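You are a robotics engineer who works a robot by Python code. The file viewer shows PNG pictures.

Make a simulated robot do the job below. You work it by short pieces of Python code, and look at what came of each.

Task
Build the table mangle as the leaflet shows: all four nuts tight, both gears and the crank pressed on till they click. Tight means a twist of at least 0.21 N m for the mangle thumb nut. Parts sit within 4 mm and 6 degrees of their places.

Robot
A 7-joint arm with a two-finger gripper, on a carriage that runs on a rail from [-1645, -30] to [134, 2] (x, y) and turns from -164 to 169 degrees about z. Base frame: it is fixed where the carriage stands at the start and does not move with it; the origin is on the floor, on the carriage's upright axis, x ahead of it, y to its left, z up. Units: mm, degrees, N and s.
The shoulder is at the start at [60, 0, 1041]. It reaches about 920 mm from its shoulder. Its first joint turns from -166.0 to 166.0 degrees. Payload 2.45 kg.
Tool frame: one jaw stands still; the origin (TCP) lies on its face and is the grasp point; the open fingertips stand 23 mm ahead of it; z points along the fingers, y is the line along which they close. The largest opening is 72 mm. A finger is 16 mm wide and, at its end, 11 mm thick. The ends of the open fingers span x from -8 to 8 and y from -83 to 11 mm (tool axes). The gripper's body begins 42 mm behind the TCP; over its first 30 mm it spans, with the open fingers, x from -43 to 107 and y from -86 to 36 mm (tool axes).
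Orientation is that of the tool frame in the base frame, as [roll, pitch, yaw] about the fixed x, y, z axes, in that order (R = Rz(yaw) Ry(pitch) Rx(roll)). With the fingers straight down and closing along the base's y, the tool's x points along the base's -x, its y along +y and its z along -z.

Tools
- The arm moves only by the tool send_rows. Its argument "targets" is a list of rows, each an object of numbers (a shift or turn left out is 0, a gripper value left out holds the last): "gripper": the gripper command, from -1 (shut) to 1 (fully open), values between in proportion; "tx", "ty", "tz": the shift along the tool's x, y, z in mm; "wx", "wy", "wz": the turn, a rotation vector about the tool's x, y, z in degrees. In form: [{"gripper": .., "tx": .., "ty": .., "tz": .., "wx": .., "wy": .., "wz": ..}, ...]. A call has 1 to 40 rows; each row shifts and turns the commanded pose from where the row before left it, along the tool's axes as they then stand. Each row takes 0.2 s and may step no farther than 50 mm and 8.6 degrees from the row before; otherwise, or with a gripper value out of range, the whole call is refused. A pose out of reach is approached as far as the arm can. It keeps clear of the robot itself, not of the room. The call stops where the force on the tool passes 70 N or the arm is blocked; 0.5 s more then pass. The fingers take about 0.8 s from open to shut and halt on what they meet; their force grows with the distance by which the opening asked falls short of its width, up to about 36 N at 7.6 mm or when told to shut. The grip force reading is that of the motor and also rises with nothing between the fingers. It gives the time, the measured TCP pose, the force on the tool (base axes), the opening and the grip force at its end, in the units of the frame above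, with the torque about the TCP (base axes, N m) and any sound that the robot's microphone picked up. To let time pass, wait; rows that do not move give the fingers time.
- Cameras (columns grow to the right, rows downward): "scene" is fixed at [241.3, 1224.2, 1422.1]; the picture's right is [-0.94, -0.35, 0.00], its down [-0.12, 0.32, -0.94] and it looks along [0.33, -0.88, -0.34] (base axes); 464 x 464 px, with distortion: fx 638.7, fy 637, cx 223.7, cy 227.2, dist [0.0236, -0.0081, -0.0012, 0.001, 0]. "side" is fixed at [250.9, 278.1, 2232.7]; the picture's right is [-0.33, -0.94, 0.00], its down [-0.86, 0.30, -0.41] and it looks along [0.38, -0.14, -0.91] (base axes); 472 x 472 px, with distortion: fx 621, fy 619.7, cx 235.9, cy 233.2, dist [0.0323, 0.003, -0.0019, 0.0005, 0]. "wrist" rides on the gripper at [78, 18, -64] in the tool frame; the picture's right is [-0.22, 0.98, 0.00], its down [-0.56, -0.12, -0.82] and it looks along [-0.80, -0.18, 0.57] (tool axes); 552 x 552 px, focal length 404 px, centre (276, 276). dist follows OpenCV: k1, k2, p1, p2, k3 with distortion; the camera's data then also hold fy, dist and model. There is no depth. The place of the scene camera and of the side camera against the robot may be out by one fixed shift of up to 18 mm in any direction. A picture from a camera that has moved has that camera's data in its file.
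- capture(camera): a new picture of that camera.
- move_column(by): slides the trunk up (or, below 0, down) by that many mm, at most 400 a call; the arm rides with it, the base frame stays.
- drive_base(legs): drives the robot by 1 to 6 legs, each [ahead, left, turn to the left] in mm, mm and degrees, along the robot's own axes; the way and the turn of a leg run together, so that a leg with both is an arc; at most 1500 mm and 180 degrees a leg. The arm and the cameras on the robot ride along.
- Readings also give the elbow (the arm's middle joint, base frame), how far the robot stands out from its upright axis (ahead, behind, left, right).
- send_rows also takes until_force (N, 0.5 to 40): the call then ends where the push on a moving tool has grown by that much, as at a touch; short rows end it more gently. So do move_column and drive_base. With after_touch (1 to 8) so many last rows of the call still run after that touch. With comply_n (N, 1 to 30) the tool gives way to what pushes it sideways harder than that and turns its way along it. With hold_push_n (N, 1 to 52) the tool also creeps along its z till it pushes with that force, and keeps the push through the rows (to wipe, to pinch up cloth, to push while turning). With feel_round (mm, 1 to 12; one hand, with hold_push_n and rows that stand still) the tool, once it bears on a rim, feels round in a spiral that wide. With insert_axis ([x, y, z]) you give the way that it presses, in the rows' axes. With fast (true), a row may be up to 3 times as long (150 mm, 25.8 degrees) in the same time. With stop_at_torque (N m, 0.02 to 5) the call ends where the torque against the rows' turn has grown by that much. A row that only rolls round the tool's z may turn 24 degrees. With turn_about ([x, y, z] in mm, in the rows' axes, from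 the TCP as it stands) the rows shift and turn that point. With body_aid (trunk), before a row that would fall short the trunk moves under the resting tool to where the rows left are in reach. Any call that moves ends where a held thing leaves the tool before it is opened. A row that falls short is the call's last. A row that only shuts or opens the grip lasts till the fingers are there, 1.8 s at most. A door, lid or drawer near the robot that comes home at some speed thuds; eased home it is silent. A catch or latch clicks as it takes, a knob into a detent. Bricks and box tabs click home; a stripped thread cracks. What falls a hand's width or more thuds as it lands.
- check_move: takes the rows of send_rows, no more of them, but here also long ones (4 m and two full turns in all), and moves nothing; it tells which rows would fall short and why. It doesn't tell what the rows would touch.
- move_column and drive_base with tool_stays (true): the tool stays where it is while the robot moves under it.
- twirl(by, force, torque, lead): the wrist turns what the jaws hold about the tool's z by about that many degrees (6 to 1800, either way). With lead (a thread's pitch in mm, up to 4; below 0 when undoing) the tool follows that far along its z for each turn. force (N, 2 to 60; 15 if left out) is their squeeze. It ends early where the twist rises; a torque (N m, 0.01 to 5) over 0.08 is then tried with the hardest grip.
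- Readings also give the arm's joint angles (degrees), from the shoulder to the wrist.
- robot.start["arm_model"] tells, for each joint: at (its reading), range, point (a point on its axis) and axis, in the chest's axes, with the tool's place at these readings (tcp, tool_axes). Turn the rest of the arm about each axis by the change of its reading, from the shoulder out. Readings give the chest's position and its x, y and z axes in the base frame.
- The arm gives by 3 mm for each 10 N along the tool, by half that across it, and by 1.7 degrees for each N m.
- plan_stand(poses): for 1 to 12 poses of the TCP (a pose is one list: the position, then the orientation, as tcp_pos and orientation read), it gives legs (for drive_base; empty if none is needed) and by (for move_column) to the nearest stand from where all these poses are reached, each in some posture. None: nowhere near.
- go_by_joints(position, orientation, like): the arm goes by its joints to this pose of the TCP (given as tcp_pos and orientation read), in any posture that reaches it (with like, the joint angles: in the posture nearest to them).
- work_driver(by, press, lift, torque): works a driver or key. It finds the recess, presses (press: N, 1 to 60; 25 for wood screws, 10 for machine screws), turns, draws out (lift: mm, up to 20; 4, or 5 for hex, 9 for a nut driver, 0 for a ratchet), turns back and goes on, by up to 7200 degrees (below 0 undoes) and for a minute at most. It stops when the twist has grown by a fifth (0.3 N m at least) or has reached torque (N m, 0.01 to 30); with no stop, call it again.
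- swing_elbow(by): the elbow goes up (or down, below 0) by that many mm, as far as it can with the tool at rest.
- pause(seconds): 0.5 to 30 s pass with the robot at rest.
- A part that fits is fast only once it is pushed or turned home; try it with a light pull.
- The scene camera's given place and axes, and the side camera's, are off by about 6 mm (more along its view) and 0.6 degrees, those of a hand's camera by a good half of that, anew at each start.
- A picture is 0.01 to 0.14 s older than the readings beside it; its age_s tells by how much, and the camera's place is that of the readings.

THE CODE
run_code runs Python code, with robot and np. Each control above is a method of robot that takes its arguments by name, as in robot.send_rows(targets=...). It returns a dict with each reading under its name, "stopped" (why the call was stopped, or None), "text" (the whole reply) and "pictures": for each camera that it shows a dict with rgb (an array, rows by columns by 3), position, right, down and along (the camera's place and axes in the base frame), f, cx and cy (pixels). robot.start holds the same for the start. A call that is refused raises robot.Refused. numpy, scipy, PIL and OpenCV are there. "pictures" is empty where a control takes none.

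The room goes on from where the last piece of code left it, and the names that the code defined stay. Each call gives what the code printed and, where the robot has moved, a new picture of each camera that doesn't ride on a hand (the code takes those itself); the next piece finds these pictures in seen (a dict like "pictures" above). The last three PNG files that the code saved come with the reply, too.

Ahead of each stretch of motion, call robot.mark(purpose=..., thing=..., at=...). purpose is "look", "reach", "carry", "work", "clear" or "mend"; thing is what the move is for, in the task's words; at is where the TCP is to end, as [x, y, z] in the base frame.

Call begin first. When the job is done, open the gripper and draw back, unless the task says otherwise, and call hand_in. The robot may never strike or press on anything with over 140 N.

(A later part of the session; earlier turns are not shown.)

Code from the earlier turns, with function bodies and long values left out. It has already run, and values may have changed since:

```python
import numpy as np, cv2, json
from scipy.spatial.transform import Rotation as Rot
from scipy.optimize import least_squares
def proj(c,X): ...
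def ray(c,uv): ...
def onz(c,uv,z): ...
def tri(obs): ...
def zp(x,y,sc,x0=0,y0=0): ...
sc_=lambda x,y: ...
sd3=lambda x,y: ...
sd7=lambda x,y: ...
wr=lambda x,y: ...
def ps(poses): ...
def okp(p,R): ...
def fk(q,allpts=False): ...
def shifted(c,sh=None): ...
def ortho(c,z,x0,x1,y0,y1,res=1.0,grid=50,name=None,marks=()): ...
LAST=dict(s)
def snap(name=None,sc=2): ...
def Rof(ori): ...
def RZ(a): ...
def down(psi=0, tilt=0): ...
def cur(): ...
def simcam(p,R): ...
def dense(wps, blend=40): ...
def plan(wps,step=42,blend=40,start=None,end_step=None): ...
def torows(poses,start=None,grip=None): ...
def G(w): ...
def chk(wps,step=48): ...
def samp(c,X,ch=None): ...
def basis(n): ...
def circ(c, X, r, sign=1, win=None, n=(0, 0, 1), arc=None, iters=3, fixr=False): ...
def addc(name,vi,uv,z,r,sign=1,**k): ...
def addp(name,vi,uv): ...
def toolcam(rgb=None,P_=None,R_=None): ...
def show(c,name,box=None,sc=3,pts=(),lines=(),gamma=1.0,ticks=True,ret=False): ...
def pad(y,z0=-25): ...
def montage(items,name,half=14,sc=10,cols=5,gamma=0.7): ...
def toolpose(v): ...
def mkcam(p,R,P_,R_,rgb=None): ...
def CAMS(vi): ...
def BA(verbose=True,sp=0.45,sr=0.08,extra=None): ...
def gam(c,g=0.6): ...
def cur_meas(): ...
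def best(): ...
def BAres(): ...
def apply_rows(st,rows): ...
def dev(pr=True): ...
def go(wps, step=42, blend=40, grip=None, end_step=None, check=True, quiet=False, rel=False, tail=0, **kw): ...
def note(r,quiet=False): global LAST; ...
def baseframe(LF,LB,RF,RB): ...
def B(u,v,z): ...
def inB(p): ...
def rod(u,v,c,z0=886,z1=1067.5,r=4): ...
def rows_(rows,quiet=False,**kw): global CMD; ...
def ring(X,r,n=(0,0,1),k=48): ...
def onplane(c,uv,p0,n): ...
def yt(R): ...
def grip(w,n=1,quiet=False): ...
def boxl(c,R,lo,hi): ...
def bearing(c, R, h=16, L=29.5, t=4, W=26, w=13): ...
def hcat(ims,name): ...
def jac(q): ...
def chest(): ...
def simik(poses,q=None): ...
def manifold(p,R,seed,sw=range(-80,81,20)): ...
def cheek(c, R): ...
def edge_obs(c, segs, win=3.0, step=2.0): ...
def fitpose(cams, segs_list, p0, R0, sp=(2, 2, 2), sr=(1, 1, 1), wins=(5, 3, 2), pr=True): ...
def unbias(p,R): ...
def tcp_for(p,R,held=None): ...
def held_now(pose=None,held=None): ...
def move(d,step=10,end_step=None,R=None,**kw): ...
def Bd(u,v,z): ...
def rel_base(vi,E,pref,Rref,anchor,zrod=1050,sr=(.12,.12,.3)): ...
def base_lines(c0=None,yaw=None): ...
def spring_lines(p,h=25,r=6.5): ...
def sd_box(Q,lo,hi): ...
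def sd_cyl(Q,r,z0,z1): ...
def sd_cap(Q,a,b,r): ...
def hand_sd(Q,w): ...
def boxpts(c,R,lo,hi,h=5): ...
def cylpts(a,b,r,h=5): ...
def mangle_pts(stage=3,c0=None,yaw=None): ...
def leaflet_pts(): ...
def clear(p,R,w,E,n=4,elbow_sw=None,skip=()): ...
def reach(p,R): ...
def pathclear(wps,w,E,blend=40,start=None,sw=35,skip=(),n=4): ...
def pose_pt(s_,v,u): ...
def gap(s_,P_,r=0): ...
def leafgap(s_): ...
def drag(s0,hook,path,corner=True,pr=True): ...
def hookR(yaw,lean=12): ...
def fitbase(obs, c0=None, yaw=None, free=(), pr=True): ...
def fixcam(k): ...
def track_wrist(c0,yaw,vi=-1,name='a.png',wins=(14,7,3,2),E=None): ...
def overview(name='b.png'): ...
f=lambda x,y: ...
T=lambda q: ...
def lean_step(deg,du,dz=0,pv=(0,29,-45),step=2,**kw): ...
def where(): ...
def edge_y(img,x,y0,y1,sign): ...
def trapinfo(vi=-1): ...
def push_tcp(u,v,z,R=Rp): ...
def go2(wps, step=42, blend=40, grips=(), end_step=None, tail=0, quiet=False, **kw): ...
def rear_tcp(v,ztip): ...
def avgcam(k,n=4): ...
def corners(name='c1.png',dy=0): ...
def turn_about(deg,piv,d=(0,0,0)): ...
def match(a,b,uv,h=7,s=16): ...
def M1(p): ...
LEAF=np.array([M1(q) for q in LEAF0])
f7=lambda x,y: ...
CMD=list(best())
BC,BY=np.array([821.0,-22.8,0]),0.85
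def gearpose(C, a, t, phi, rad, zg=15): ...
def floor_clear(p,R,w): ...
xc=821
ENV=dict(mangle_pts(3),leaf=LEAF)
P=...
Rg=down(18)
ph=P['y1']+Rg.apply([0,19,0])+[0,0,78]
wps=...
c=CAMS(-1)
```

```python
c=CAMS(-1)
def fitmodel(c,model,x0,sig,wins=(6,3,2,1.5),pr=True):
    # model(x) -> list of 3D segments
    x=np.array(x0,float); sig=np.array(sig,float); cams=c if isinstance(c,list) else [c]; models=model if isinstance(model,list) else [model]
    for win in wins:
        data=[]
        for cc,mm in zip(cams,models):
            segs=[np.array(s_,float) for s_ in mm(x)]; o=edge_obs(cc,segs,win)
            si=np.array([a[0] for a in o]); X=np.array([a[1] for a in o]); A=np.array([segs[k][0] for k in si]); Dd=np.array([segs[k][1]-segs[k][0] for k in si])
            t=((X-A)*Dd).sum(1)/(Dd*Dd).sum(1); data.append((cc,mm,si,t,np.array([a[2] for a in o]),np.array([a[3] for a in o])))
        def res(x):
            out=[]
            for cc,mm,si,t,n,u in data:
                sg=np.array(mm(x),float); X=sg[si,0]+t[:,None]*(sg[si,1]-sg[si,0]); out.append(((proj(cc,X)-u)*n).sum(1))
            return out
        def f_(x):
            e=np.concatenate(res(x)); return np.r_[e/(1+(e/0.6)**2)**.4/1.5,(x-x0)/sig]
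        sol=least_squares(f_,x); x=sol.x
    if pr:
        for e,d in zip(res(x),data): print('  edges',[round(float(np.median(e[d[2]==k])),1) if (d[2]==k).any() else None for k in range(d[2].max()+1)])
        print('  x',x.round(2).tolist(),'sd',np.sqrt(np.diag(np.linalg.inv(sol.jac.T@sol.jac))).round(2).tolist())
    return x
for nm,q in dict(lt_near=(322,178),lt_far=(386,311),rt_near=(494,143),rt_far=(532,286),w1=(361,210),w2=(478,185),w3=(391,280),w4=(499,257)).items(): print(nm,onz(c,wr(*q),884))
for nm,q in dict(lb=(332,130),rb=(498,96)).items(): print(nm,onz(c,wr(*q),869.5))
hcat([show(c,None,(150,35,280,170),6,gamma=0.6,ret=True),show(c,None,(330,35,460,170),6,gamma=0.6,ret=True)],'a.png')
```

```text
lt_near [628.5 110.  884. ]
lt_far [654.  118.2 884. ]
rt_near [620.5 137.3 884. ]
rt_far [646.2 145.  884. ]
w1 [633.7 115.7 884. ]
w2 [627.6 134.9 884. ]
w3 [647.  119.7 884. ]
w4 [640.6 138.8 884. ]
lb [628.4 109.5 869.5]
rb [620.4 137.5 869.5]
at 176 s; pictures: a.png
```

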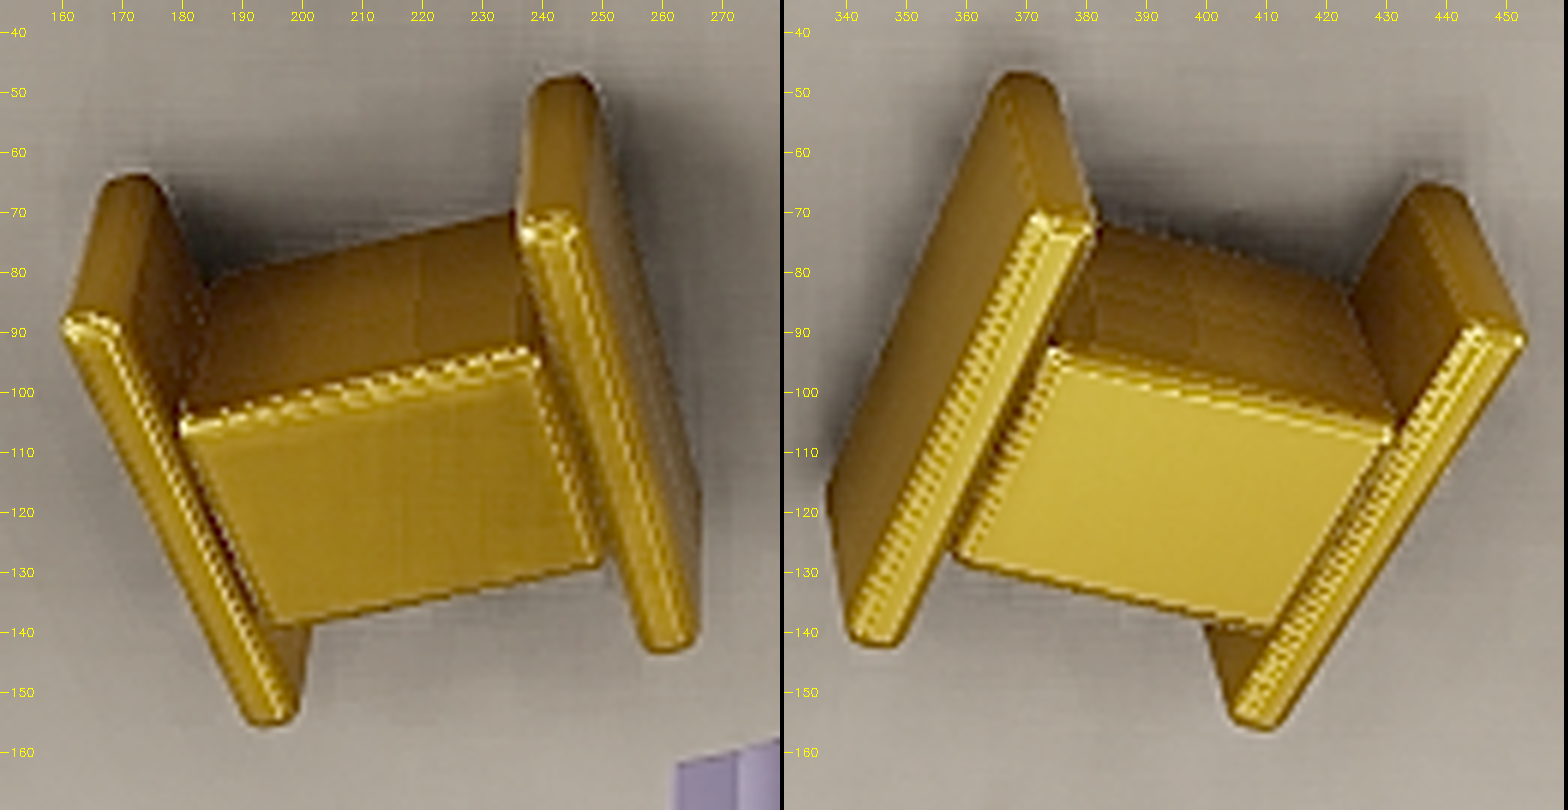

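```python
q=[onz(c,np.array(a,float),884.2) for a in((375,93),(431,107),(358.5,127.5),(411,139))]; print(np.mean(q,0),q)
def bmodel(x,side):
    cx,cy,yaw,L,W,h,w=x; R=RZ(yaw); T=lambda a,b,z:np.array([cx,cy,869.5])+R.apply([a,b,z]); s=side
    return [[T(-s*L/2,-W/2+2,h-.3),T(-s*L/2,W/2-2,h-.3)],[T(s*L/2,-W/2+2,.3),T(s*L/2,W/2-2,.3)],[T(-8,-w/2+.3,h),T(8,-w/2+.3,h)],[T(-7,w/2,.3),T(7,w/2,.3)],
            [T(-L/2+1,W/2,.3),T(-L/2+2.5,W/2,.3)],[T(L/2-1,W/2,.3),T(L/2-2.5,W/2,.3)],[T(-L/2+1,-W/2+.3,h),T(-L/2+2.5,-W/2+.3,h)],[T(L/2-1,-W/2+.3,h),T(L/2-2.5,-W/2+.3,h)],[T(-s*L/2,W/2-.3,2),T(-s*L/2,W/2-.3,h-2)]]
x1=fitmodel(c,lambda x:bmodel(x,1),[637.3,127.4,106.8,29,27.5,14.7,14],[2,2,3,1,1,.5,1],wins=(3,2,1.5))
m=np.mean(q,0); x2=fitmodel(c,lambda x:bmodel(x,-1),[m[0],m[1],82,29,27.5,14.7,14],[2,2,4,1,1,.5,1],wins=(5,3,2,1.5))
P['y1']=np.array([*x1[:2],869.5]); P['y2']=np.array([*x2[:2],869.5]); AZ=dict(y1=x1[2],y2=x2[2])
Rg=down(AZ['y1']-90); pg=P['y1']+Rg.apply([0,14.6+1.8,0])+[0,0,29.8]
r=go([(pg+[0,0,12],Rg),(pg,Rg)],step=16,blend=6,end_step=3,rel=True)
v=snap(); c=CAMS(-1); print('part in tool',c['tR'].inv().apply(P['y1']+[0,0,14.7]-c['tp']))
show(c,'a.png',(100,80,360,300),4,gamma=0.7)
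```

```text
[632.  188.  884.2] [array([623.9, 179. , 884.2]), array([627.1, 199.1, 884.2]), array([636.9, 176.9, 884.2]), array([639.9, 197. , 884.2])]
  edges [0.1, -0.1, 0.0, 0.0, 0.4, -0.2, 0.1, 0.2, 0.4]
  x [637.19, 127.5, 107.4, 29.05, 27.31, 14.95, 14.31] sd [0.18, 0.08, 0.52, 0.21, 0.42, 0.41, 0.32]
  edges [-0.1, -0.0, 0.0, 0.0, 0.4, -0.0, -0.9, 1.1, -0.2]
  x [631.81, 187.96, 81.34, 29.01, 27.05, 14.84, 13.9] sd [0.17, 0.12, 0.59, 0.27, 0.39, 0.4, 0.31]
t 177.3 F [0.7, 0.2, -0.4] T [-0.03, -0.01, 0.0] w 40.5 gf 0.1 q [-5.5, 45.1, 16.0, 114.1, -35.0, 28.2, 17.8] stop None
   at [633.8 142.4 901.1] cmd [630.1 142.5 903.1] dev [ 3.7 -0.1 -2. ] [0.33, 0.0, 0.09]
   to aim [ 1.5 -0.7  1.8] [0.16, -0.01, 0.34] rows 4
view 58
part in tool [  1.3 -15.3  16.8]
at 177 s; pictures: scene, side, a.png
```

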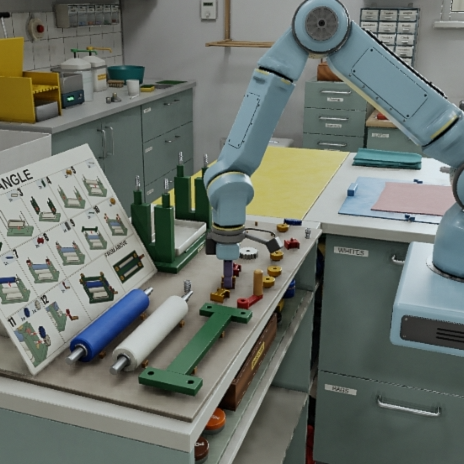

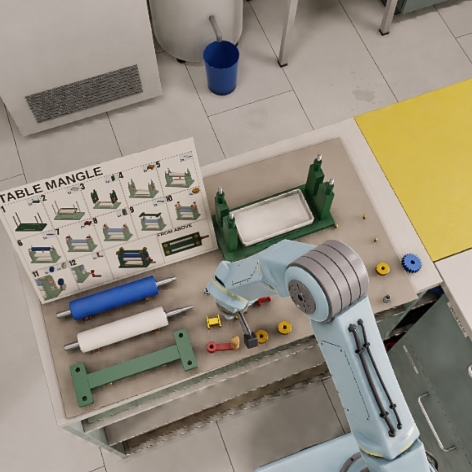

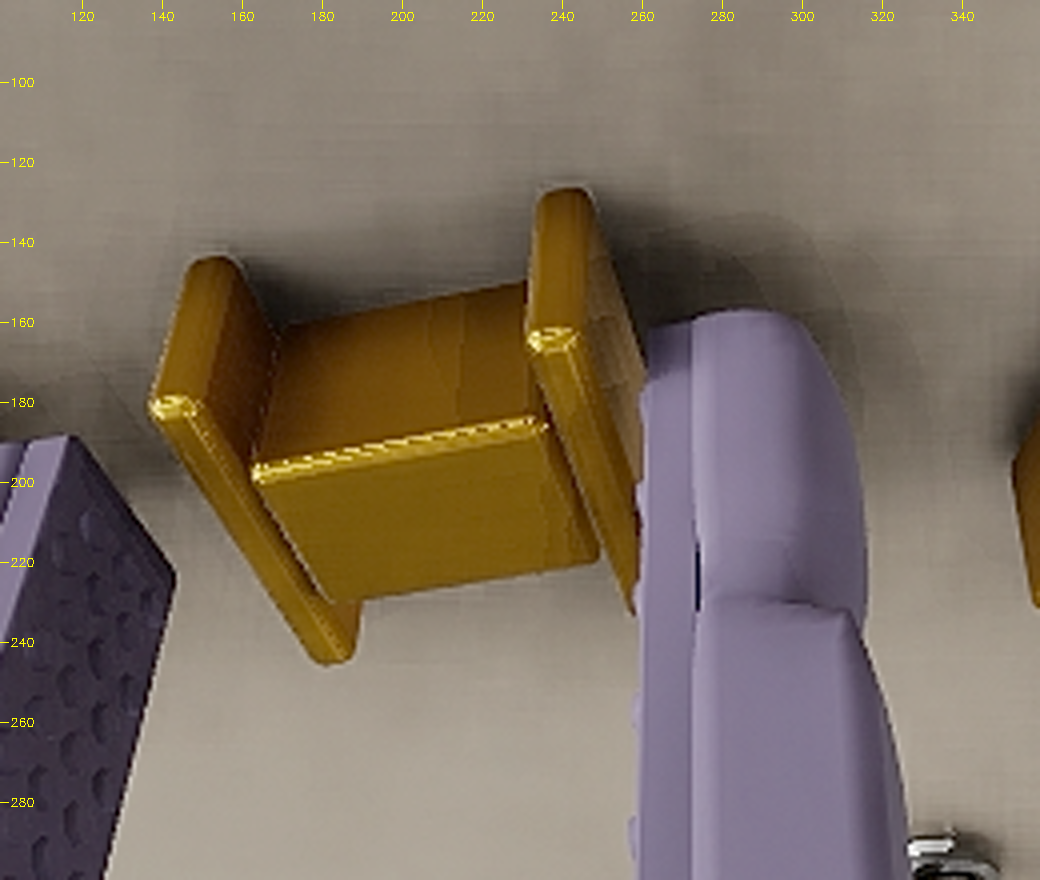

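```python
rows=torows([(CMD[0]+[0,0,-1.8],CMD[1])],start=tuple(CMD))+[dict(gripper=G(23.5))]
r=rows_(rows)
v=snap(); c=CAMS(-1)
def hb(x,c):   # bearing held: x,y,z of its bottom centre in the tool frame, and small turns
    R=c['tR']*Rot.from_rotvec(np.radians(x[3:6]))*Rot.from_matrix([[0,1,0],[1,0,0],[0,0,-1]]); o=c['tp']+c['tR'].apply(x[:3]); T=lambda a,b,z:o+R.apply([a,b,z]); L,W,h,w=29.0,27.2,14.9,14.1
    return [[T(-L/2,-W/2+2,h-.3),T(-L/2,W/2-2,h-.3)],[T(L/2,6,.3),T(L/2,W/2-2,.3)],[T(-8,-w/2+.3,h),T(8,-w/2+.3,h)],[T(-7,w/2,.3),T(7,w/2,.3)],
            [T(-L/2+1,W/2,.3),T(-L/2+2.5,W/2,.3)],[T(L/2-1,W/2,.3),T(L/2-2.5,W/2,.3)],[T(-L/2+1,-W/2+.3,h),T(-L/2+2.5,-W/2+.3,h)],[T(-L/2,W/2-.3,2),T(-L/2,W/2-.3,h-2)]]
o0=c['tR'].inv().apply(P['y1']-c['tp']); print(o0)
xh=fitmodel(c,lambda x:hb(x,c),[o0[0],-14.3,o0[2],0,0,0],[1.5,1,.4,1,1,1],wins=(4,3,2))
show(c,'b2.png',(100,80,360,300),4,gamma=0.7,lines=hb(xh,c))
HELD=(xh[:3],Rot.from_rotvec(np.radians(xh[3:6]))*Rot.from_matrix([[0,1,0],[1,0,0],[0,0,-1]]))
pt,Rt=tcp_for(B(-115,0,1027),RZ(BY+90)); print(pt,Rt.as_euler('xyz',degrees=True))
off=CMD[0]-best()[0]
wps=[(CMD[0]+[0,0,70],CMD[1]),(np.array([725,10,1075.]),down(6)),(pt+[-5,45,22],Rt),(pt+[0,0,12],Rt),(pt,Rt)]
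m=pathclear(wps,29,ENV,blend=40,n=6)
if LAST['width']>25 and m>=5:
    robot.mark(purpose='carry',thing='yellow bearing',at=[float(x) for x in pt-[0,0,30]])
    r=go([(p+off*[1,1,0.5],R) for p,R in wps],step=40,blend=40,end_step=4)
    v=snap('a.png')
```

```text
t 178.5 F [-0.2, -1.8, 3.2] T [-0.04, -0.01, 0.04] w 28.7 gf 21.4 q [-5.9, 45.1, 15.6, 114.3, -34.9, 27.9, 18.5] stop None
   at [631.8 142.7 899.7] cmd [630.1 142.5 901.3] dev [ 1.8  0.2 -1.6] [0.27, -0.09, -0.57]
view 59
[ -0.6 -16.2  30.2]
  edges [0.2, -0.3, -0.2, 0.5, 0.8, -0.9, -0.4, 1.0]
  x [-0.85, -14.39, 29.8, 0.21, 0.1, 0.05] sd [0.31, 0.2, 0.3, 0.84, 0.87, 0.63]
[ 821.6 -123.5 1056.9] [ 179.8    0.1 -179.1]
   clear [(16, ('mov', 'rodR'), np.float64(0.9)), (17, ('mov', 'cheekR'), np.float64(0.94)), (18, ('fix', 'cheekR'), np.float64(1.0)), (23, ('fix', 'rodR'), np.float64(1.0)), (27, ('body', 'handle'), np.float64(0.0)), (28, ('cam', 'handle'), np.float64(0.0))] reach 660
t 181.7 F [0.7, 0.2, -0.2] T [0.01, 0.0, 0.0] w 28.7 gf 21.1 q [19.7, 50.6, 17.3, 64.4, -36.4, 79.0, -26.2] stop None
   at [ 822.  -124.  1058.2] cmd [ 819.8 -123.7 1057.7] dev [ 2.1 -0.2  0.6] [0.25, -0.0, -0.08]
   to aim [ 2.1 -0.2  0.6] [0.26, -0.0, -0.08] rows 14
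view 60
at 182 s; pictures: scene, side, b2.png, a.png
```

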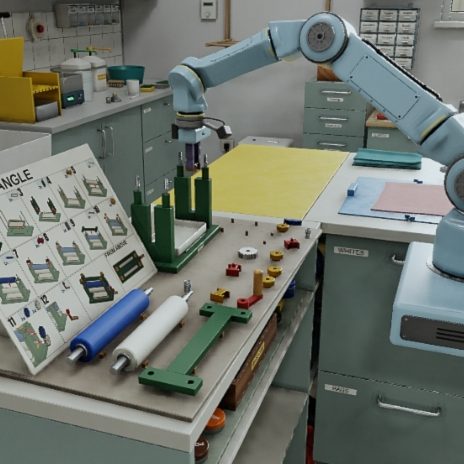

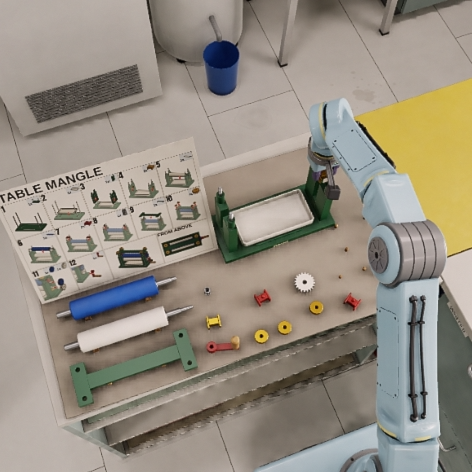

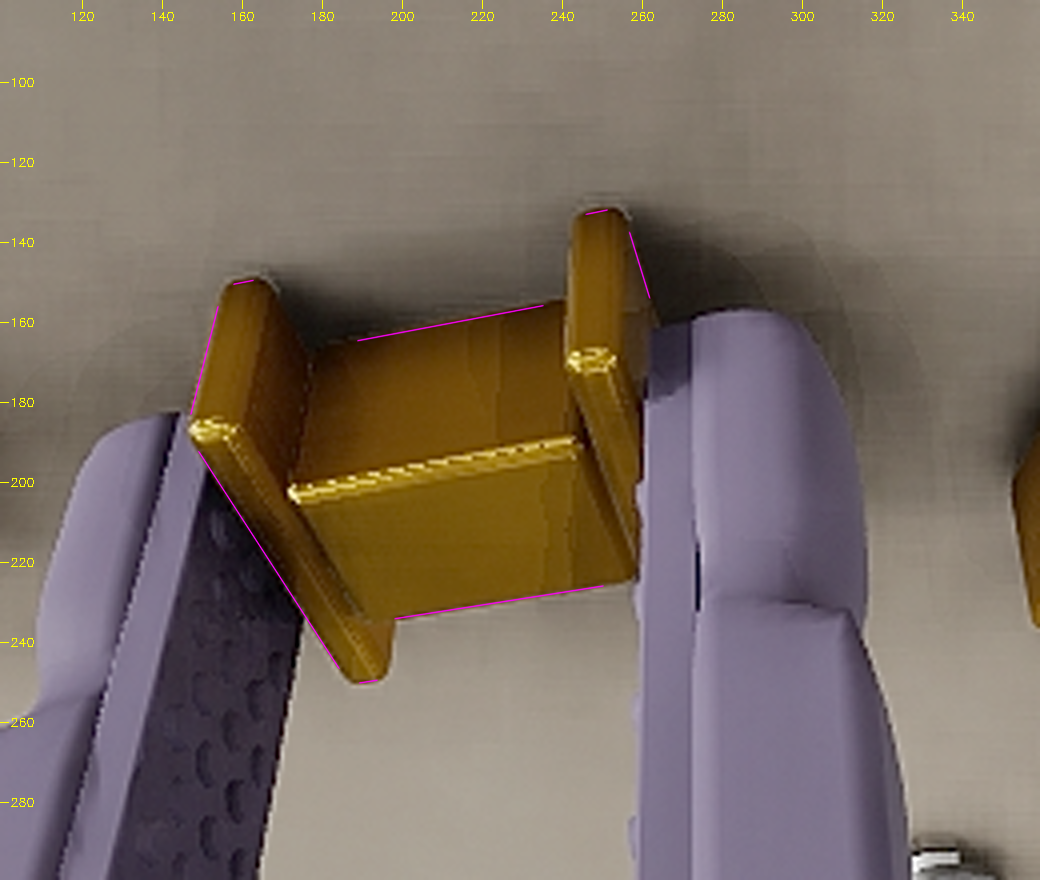

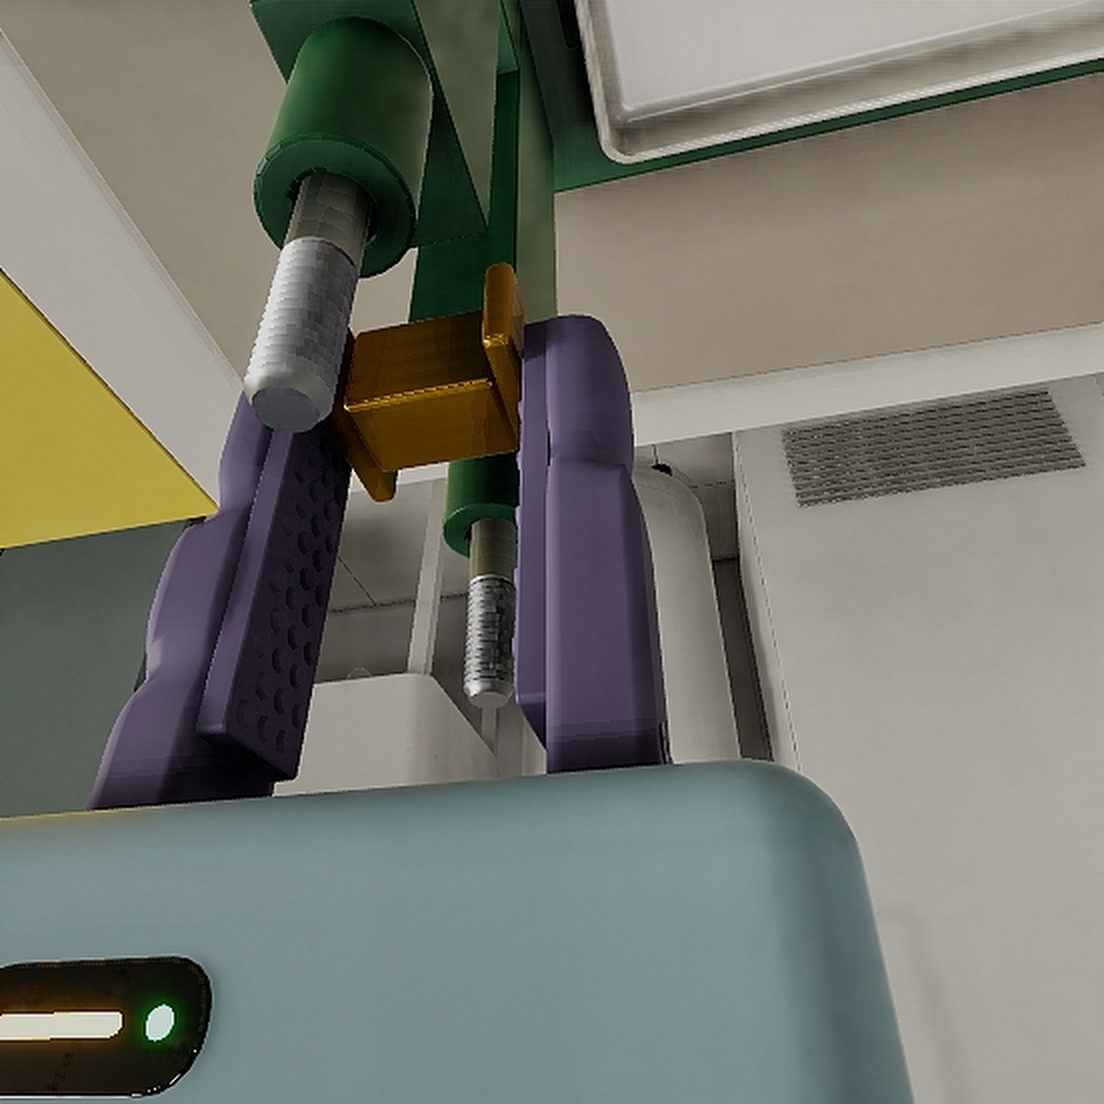

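```python
c=CAMS(-1)
def rodedges(c,X0,X1,r):
    X0=np.array(X0,float);X1=np.array(X1,float); a=(X1-X0)/np.linalg.norm(X1-X0); d=np.array(c['position'])-X0; d-=a*(d@a); D_=np.linalg.norm(d); d/=D_; s=np.cross(a,d); k=r/D_
    return [[X0+r*(k*d+sg*np.sqrt(1-k*k)*s),X1+r*(k*d+sg*np.sqrt(1-k*k)*s)] for sg in(1,-1)]
L=boxl(BC,RZ(BY),(-45,-124.8,887.3),(-7.2,-105.2,1009.3))+boxl(BC,RZ(BY),(7.2,-124.8,887.3),(45,-105.2,1009.3))
for v_ in(-32,32): L+=[ring(B(-115,v_,1037.3),9),ring(B(-115,v_,1068.5),3)]+rodedges(c,B(-115,v_,1037.3),B(-115,v_,1067),4)
a=show(c,None,(110,0,300,200),5,lines=L,gamma=0.55,ret=True); b=show(c,None,(110,0,300,200),5,gamma=0.55,ret=True); hcat([a,b],'a.png')
show(c,'b2.png',(110,150,300,370),5,lines=L,gamma=0.6)
```

```text
at 182 s; pictures: a.png, b2.png
```

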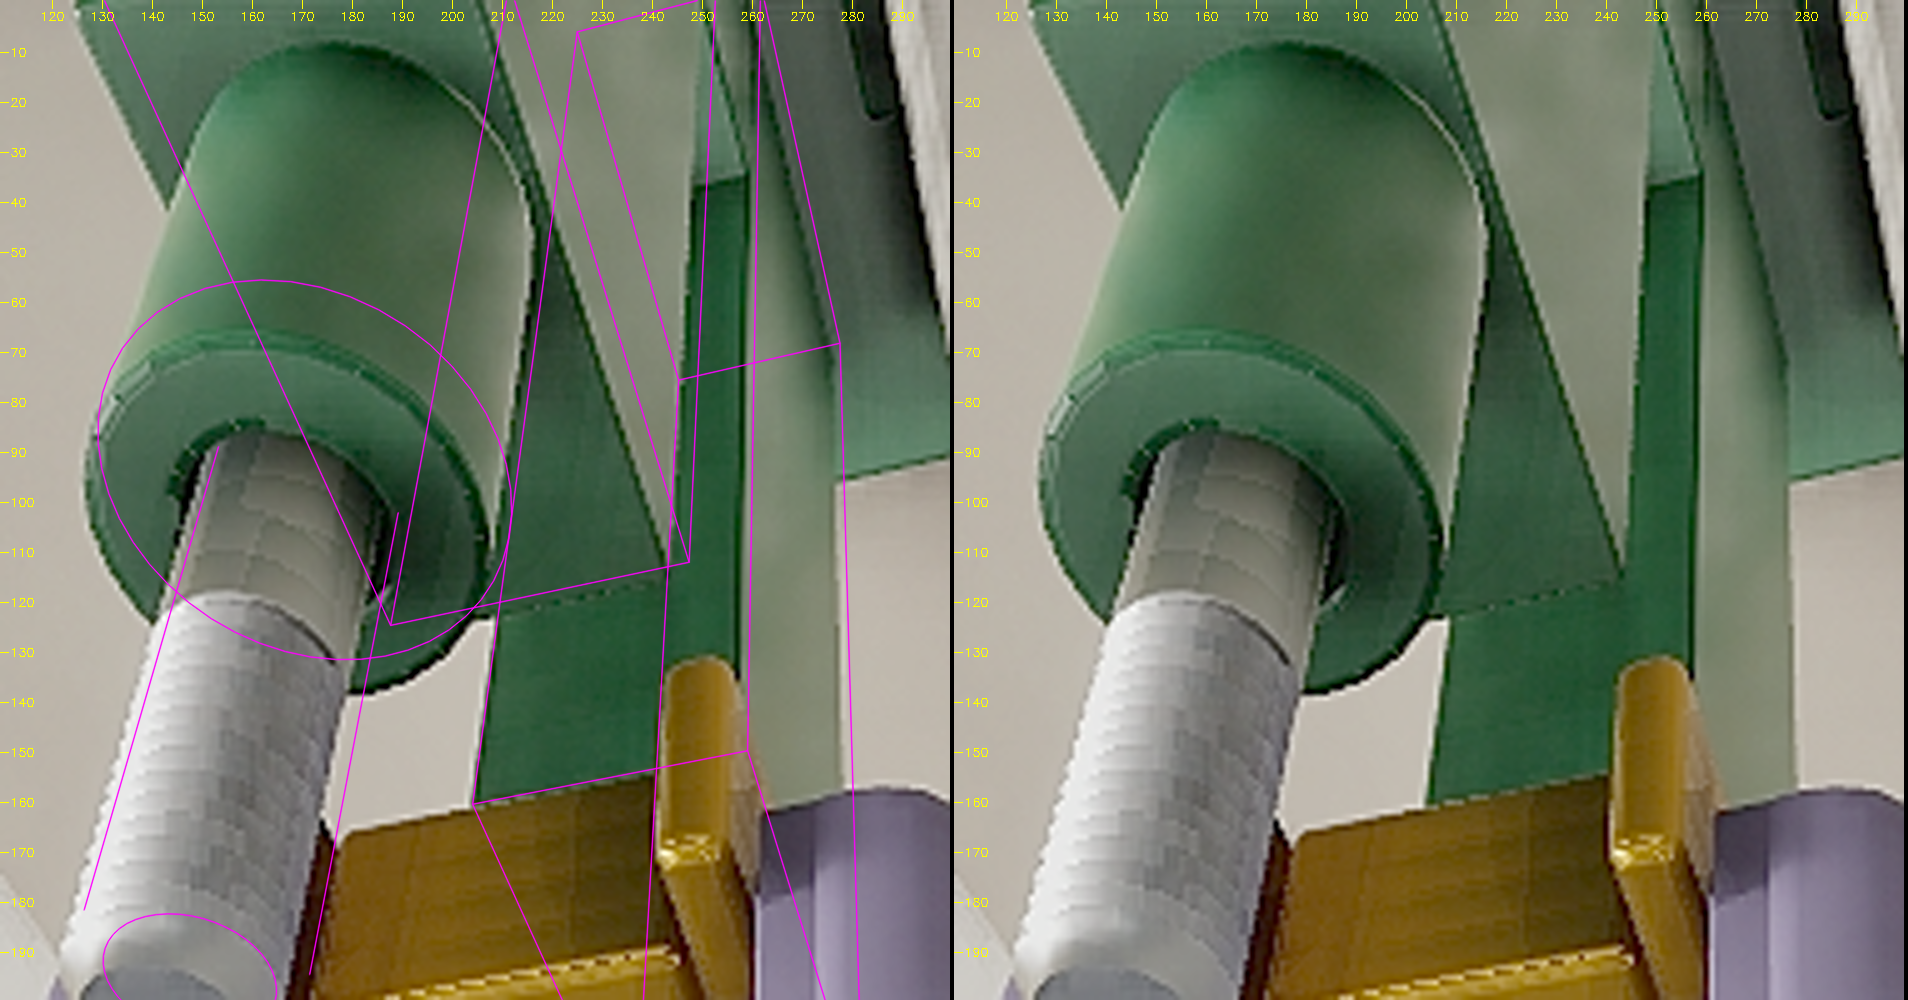

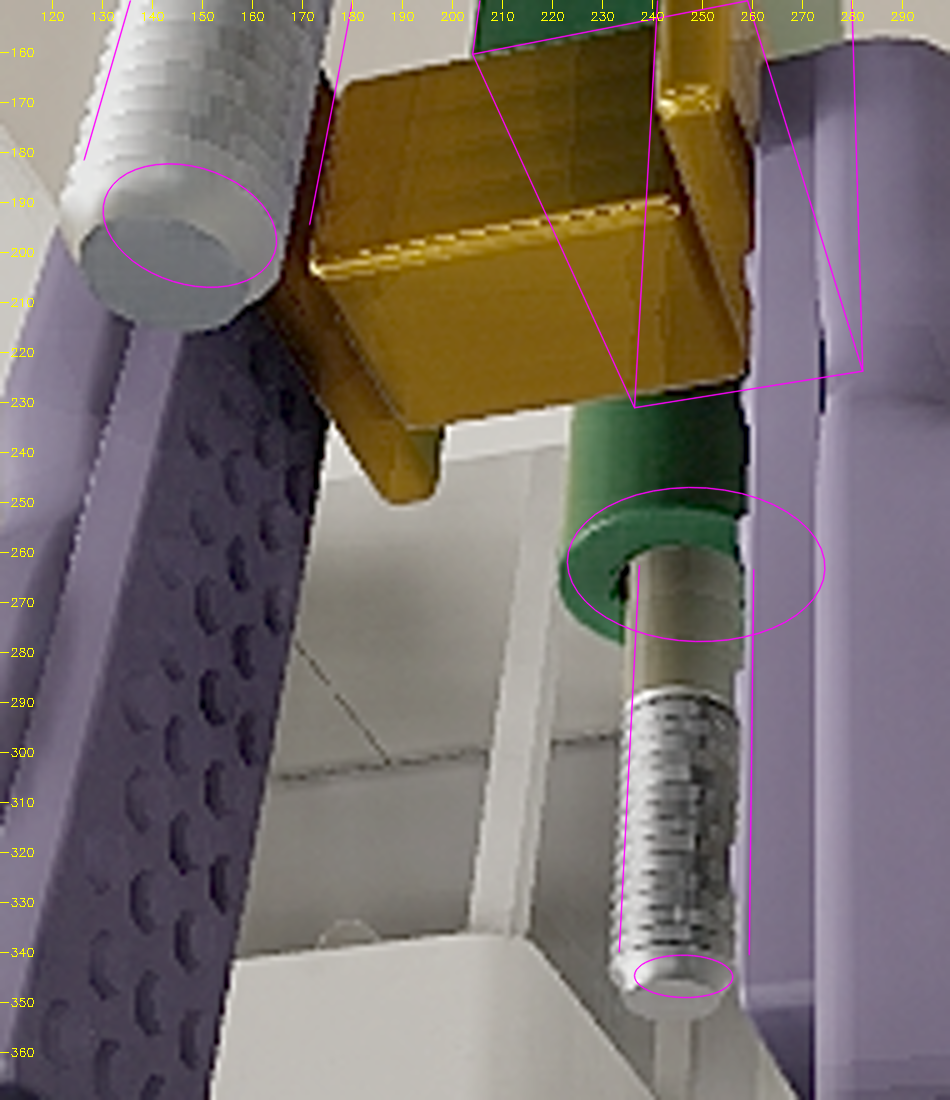

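```python
def arc(C,r,a0,a1,n=6,R=None):
    a=np.radians(np.linspace(a0,a1,n+1)); Q=np.array(C)+np.c_[r*np.cos(a),r*np.sin(a),0*a]; return [[Q[i],Q[i+1]] for i in range(n)]
def cheek_model(x,c,rear_peg=(200,290),zr=1064):
    cx,cy,yaw,zs,zp,rp,s,th,rr,zb=x; R=RZ(yaw); T=lambda u,v,z:np.array([cx,cy,0])+R.apply([v,u,z]); h=th/2
    sg=[[T(h,-36,zs),T(h,-9,zs)],[T(-h,-41,zs),T(-h,-35.5,zs)],[T(-2.5,-s,zs),T(h-1,-s,zs)],[T(h,-s,zs-3),T(h,-s,zs-55)],[T(h,s,935),T(h,s,998)],[T(-h,s,998),T(-h,s,1007)],[T(h,45,912),T(h,45,965)]]
    sg+=[rodedges(c,T(0,-32,zs+4),T(0,-32,zp-3),rp)[k] for k in(0,1)]
    sg+=arc(T(0,-32,zs),rp,150,200,4)+arc(T(0,-32,zp-0.3),rp-0.1,-100,-60,3)+arc(T(0,-32,zp-0.3),rp-0.1,10,70,4)
    sg+=arc(T(0,32,zp-0.3),rp-0.1,-95,-45,4)
    sg+=rodedges(c,T(0,-32,1050),T(0,-32,zr),rr)+rodedges(c,T(0,32,1050),T(0,32,zr),rr)
    return sg
c0=B(-115,0,0)
xc_=fitmodel(c,lambda x:cheek_model(x,c),[c0[0],c0[1]-0.6,BY,1010,1039,8.6,7.4,19.6,4,925],[2,2,.4,2,2,.4,.5,.4,.1,1],wins=(5,3,2,1.5))
show(c,'a.png',(110,0,300,360),3,lines=cheek_model(xc_,c),gamma=0.6)
R_=RZ(xc_[2]); o=np.array([xc_[0],xc_[1],0])
print('slot bottom',onplane(c,np.array([259,34.5]),o+R_.apply([0,xc_[7]/2,0]),R_.apply([0,1,0])),'rod top',onplane(c,np.array([143.5,204]),o,R_.apply([0,1,0])))
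print('held',held_now()[0])
```

```text
edges [0.1, -0.4, -0.1, 0.1, -0.0, 0.3, -0.3, 0.3, 0.2, -0.9, -0.0, -1.1, -0.6, 0.4, 0.1, -0.1, -0.4, -0.3, -0.3, -0.3, 0.7, 0.8, 1.1, 1.1, -0.7, -0.7, 0.5, -0.4]
  x [823.66, -138.9, 0.98, 1010.41, 1039.08, 8.93, 7.94, 19.55, 3.95, 925.0] sd [0.33, 0.17, 0.14, 0.73, 0.62, 0.08, 0.17, 0.16, 0.06, 1.0]
slot bottom [ 830.5 -129.   925.9] rod top [ 791.8 -139.4 1069.4]
held [ 823.1 -138.1 1028.3]
at 182 s; pictures: a.png
```

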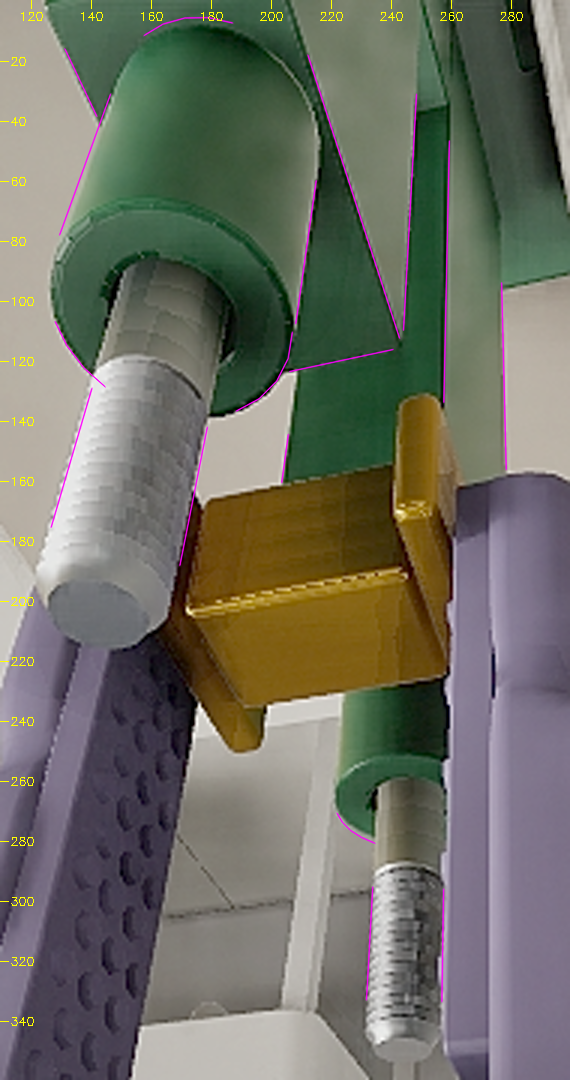

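```python
CR=np.array([823.6,-138.9,0]); BY=0.95; BC=CR+Bd(115,0,0); print(BC)
pt,Rt=tcp_for(CR+[0,0,1000],RZ(BY+90)); p,R=best()
d=pt-p
r=go([(CMD[0]+[d[0],d[1],-10],CMD[1]),(CMD[0]+d,CMD[1])],step=5,blend=4,end_step=3,until_force=6)
v=snap(); c=CAMS(-1); print('held',inB(held_now()[0]))
a=show(c,None,(100,60,340,330),3.5,gamma=0.6,ret=True); S=avgcam('S'); b=show(S,None,(160,100,240,190),10,gamma=0.8,ret=True); hcat([a,b],'a.png')
```

```text
[821.7 -23.9   0. ]
t 183.3 F [0.2, 0.9, 0.9] T [0.0, 0.0, -0.02] w 28.7 gf 20.9 q [19.8, 51.6, 17.2, 65.8, -35.7, 76.2, -24.9] stop stopped in row 6: the force on the tool changed by as much as was asked; the commanded pose now lies on the row's line, as far along as the tool got
   > stopped in row 6: the force on the tool changed by as much as was asked; the commanded pose now lies on the row's line, as far along as the tool got
   at [ 821.5 -123.9 1040.1] cmd [ 820.3 -124.4 1040.1] dev [1.1 0.5 0. ] [0.23, 0.0, -0.05]
   to aim [ 1.1  0.5 10.9] [0.23, 0.0, -0.05] rows 6
view 61
held [-114.1   -1.  1010.2]
at 183 s; pictures: scene, side, a.png
```

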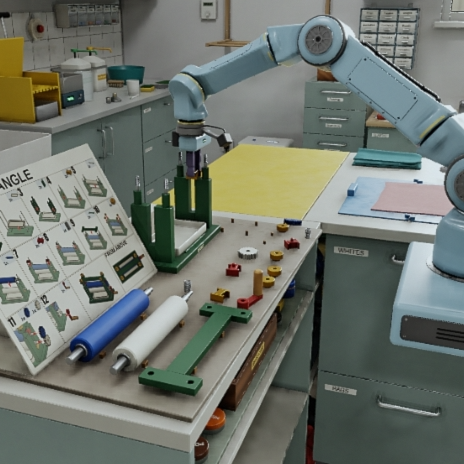

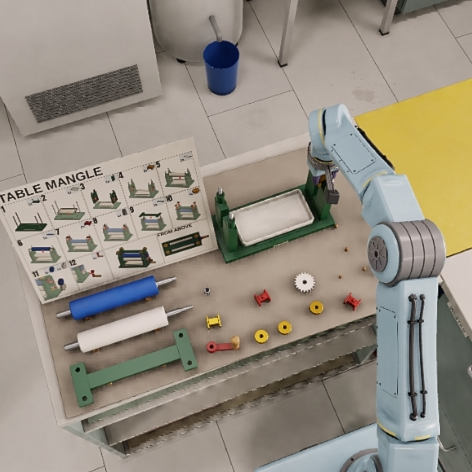

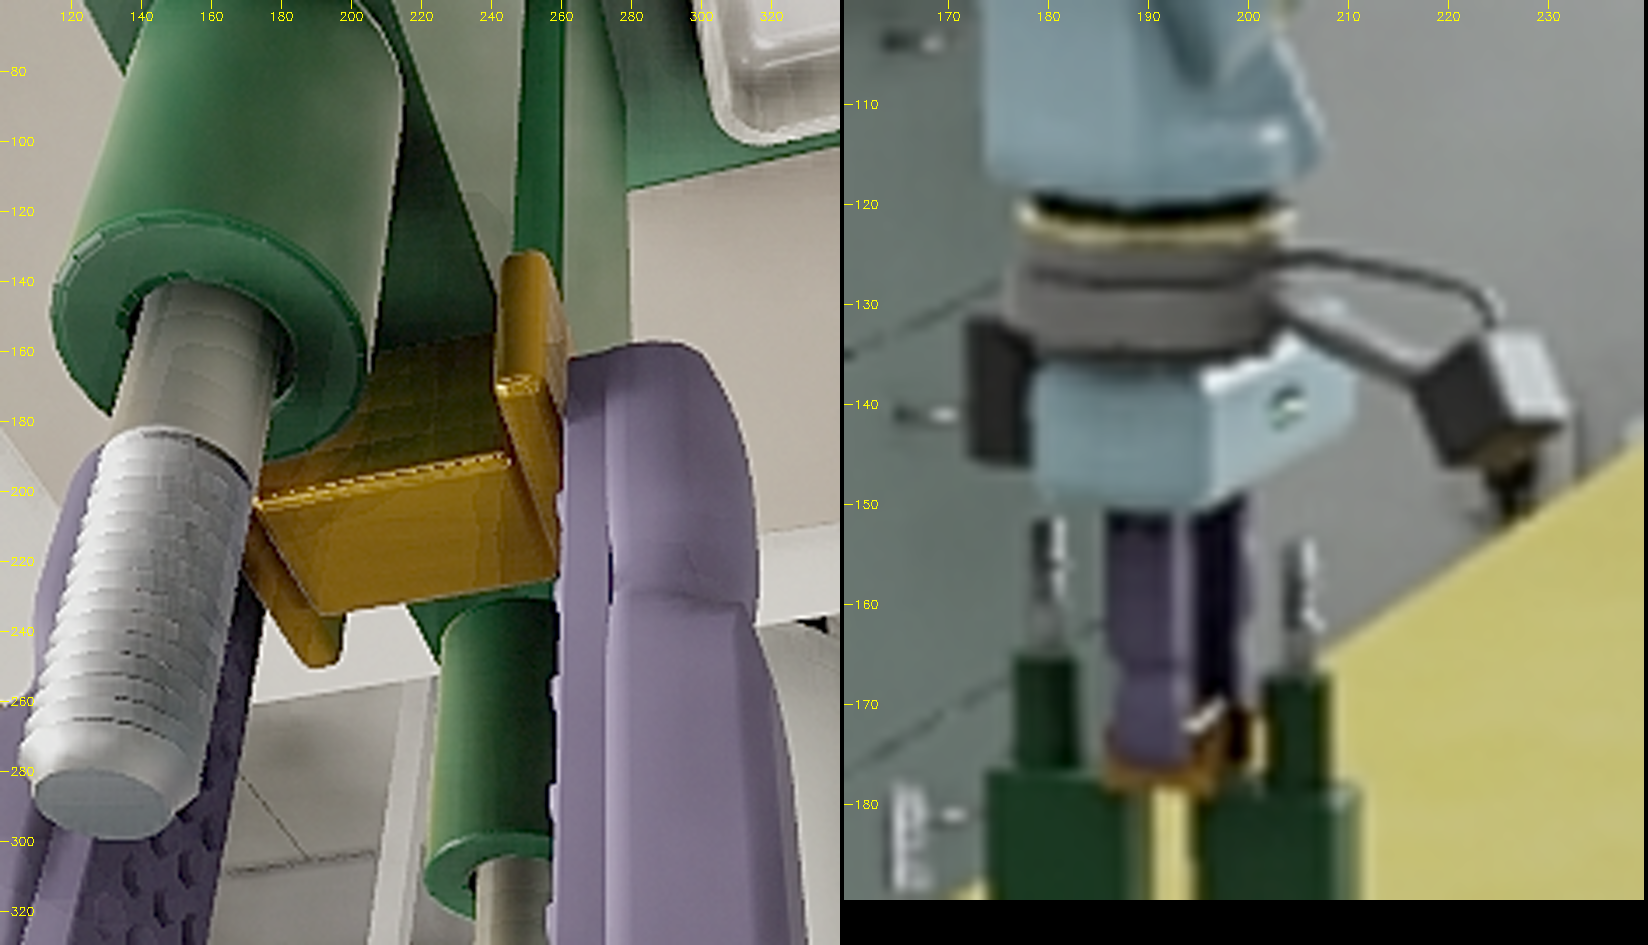

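```python
r=go([(CMD[0]+Bd(-0.8,1.6,0.5),CMD[1]),(CMD[0]+Bd(-0.8,1.6,-10),CMD[1])],step=2.5,blend=0.5,end_step=2,until_force=6)
v=snap(); c=CAMS(-1); print('held',inB(held_now()[0]))
a=show(c,None,(100,60,340,330),3.5,gamma=0.6,ret=True); S=avgcam('S'); b=show(S,None,(160,100,240,190),10,gamma=0.8,ret=True); hcat([a,b],'a.png')
```

```text
t 184.7 F [-1.2, 0.7, -0.5] T [0.02, 0.0, 0.09] w 28.7 gf 21.4 q [19.9, 52.3, 17.1, 65.8, -35.5, 75.3, -24.7] stop None
   at [ 821.6 -125.3 1032.2] cmd [ 821.9 -125.2 1030.1] dev [-0.3 -0.2  2.1] [0.22, 0.0, 0.02]
   to aim [-0.3 -0.2  2.1] [0.22, 0.0, 0.02] rows 5
view 62
held [-115.6   -0.9 1002.3]
at 185 s; pictures: scene, side, a.png
```

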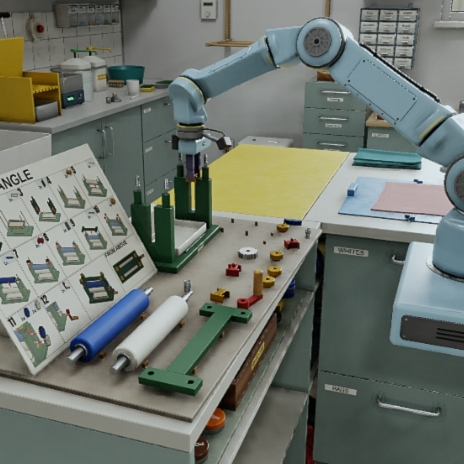

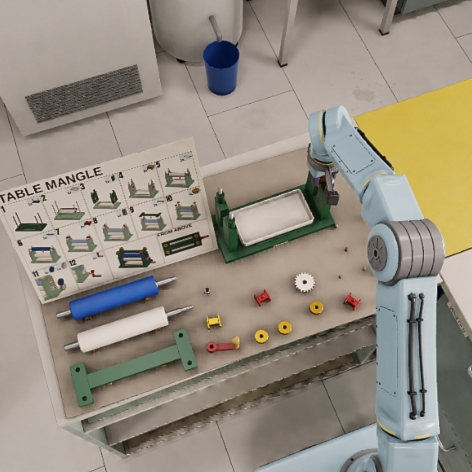

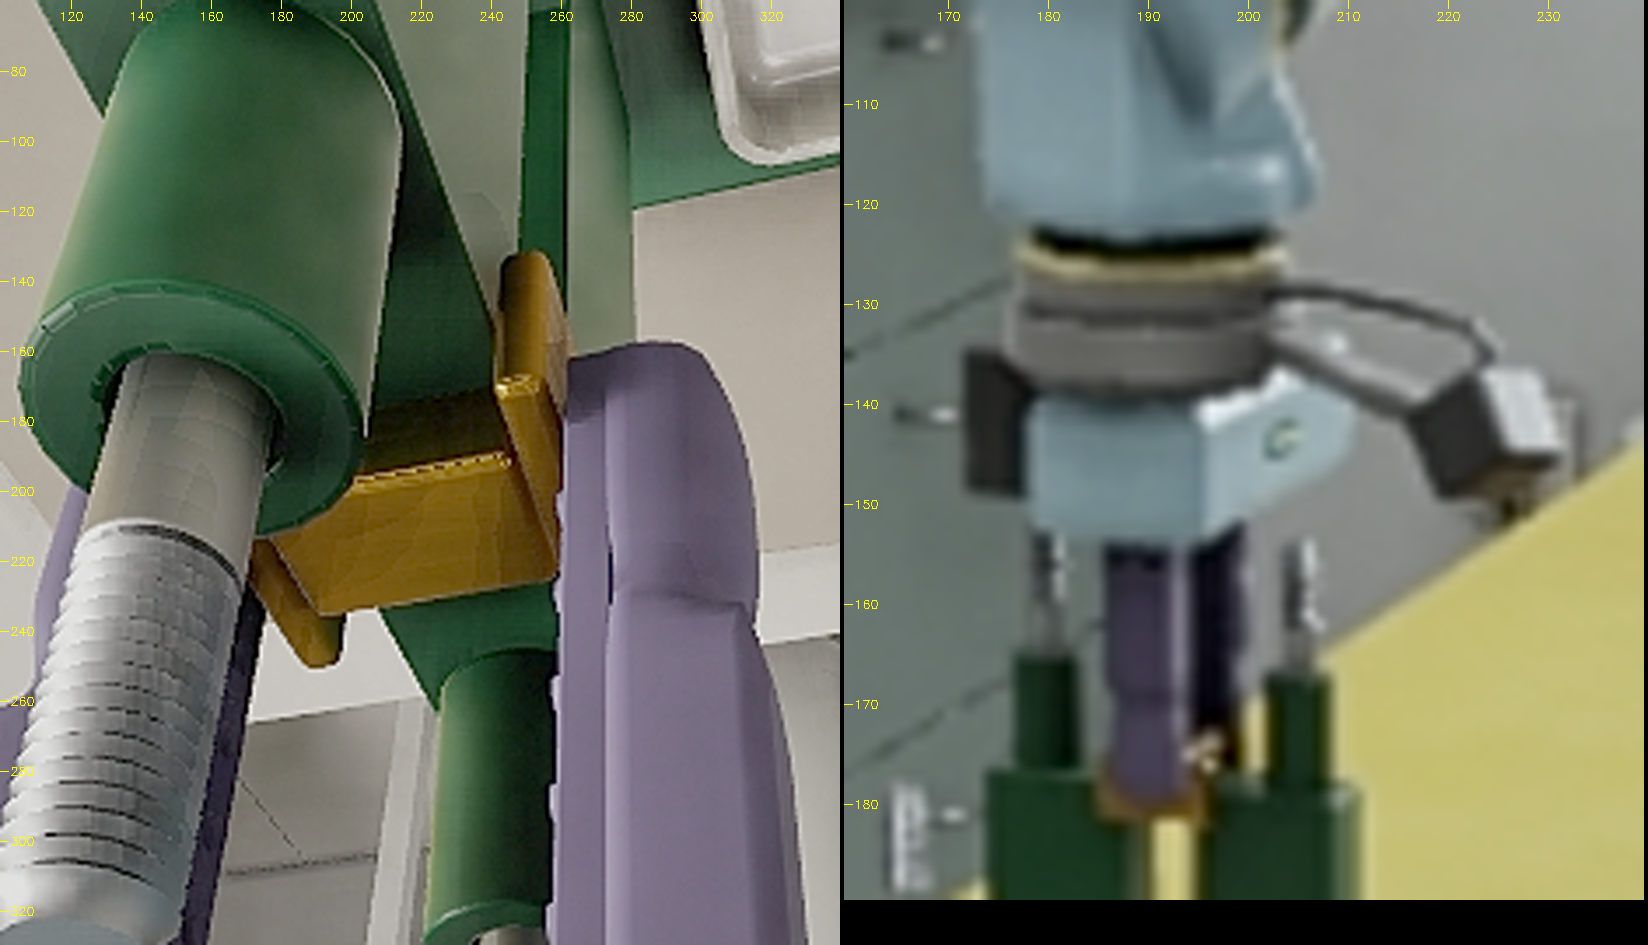

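```python
rows=torows([(CMD[0]+[0,0,-2.8],CMD[1])],start=tuple(CMD))+[{}]
r=rows_(rows)
robot.mark(purpose='clear',thing='yellow bearing',at=[float(x) for x in CMD[0]+[0,0,60]])
r=rows_([dict(gripper=G(38))])
v=snap(); c=CAMS(-1)
a=show(c,None,(160,0,340,270),3.5,gamma=0.6,ret=True); S=avgcam('S'); b=show(S,None,(160,140,240,230),10,gamma=0.8,ret=True); hcat([a,b],'a.png')
```

```text
t 185.2 F [0.5, 0.5, -0.9] T [-0.01, 0.03, 0.06] w 28.7 gf 21.0 q [19.8, 52.5, 17.0, 66.0, -35.4, 74.8, -24.5] stop None
   at [ 822.7 -125.6 1028.1] cmd [ 821.9 -125.2 1027.3] dev [ 0.8 -0.4  0.7] [0.22, 0.05, -0.08]
t 186.0 F [-0.3, 2.4, -0.7] T [0.01, 0.01, 0.0] w 37.4 gf 0.0 q [19.8, 52.5, 17.1, 66.0, -35.4, 74.8, -24.5] stop None
   > mean force: [0.26, 0.76, -0.41]
   at [ 821.9 -123.7 1028.7] cmd [ 821.9 -125.2 1027.3] dev [0.  1.5 1.3] [0.37, 0.07, -0.04]
view 63
at 186 s; pictures: scene, side, a.png
```

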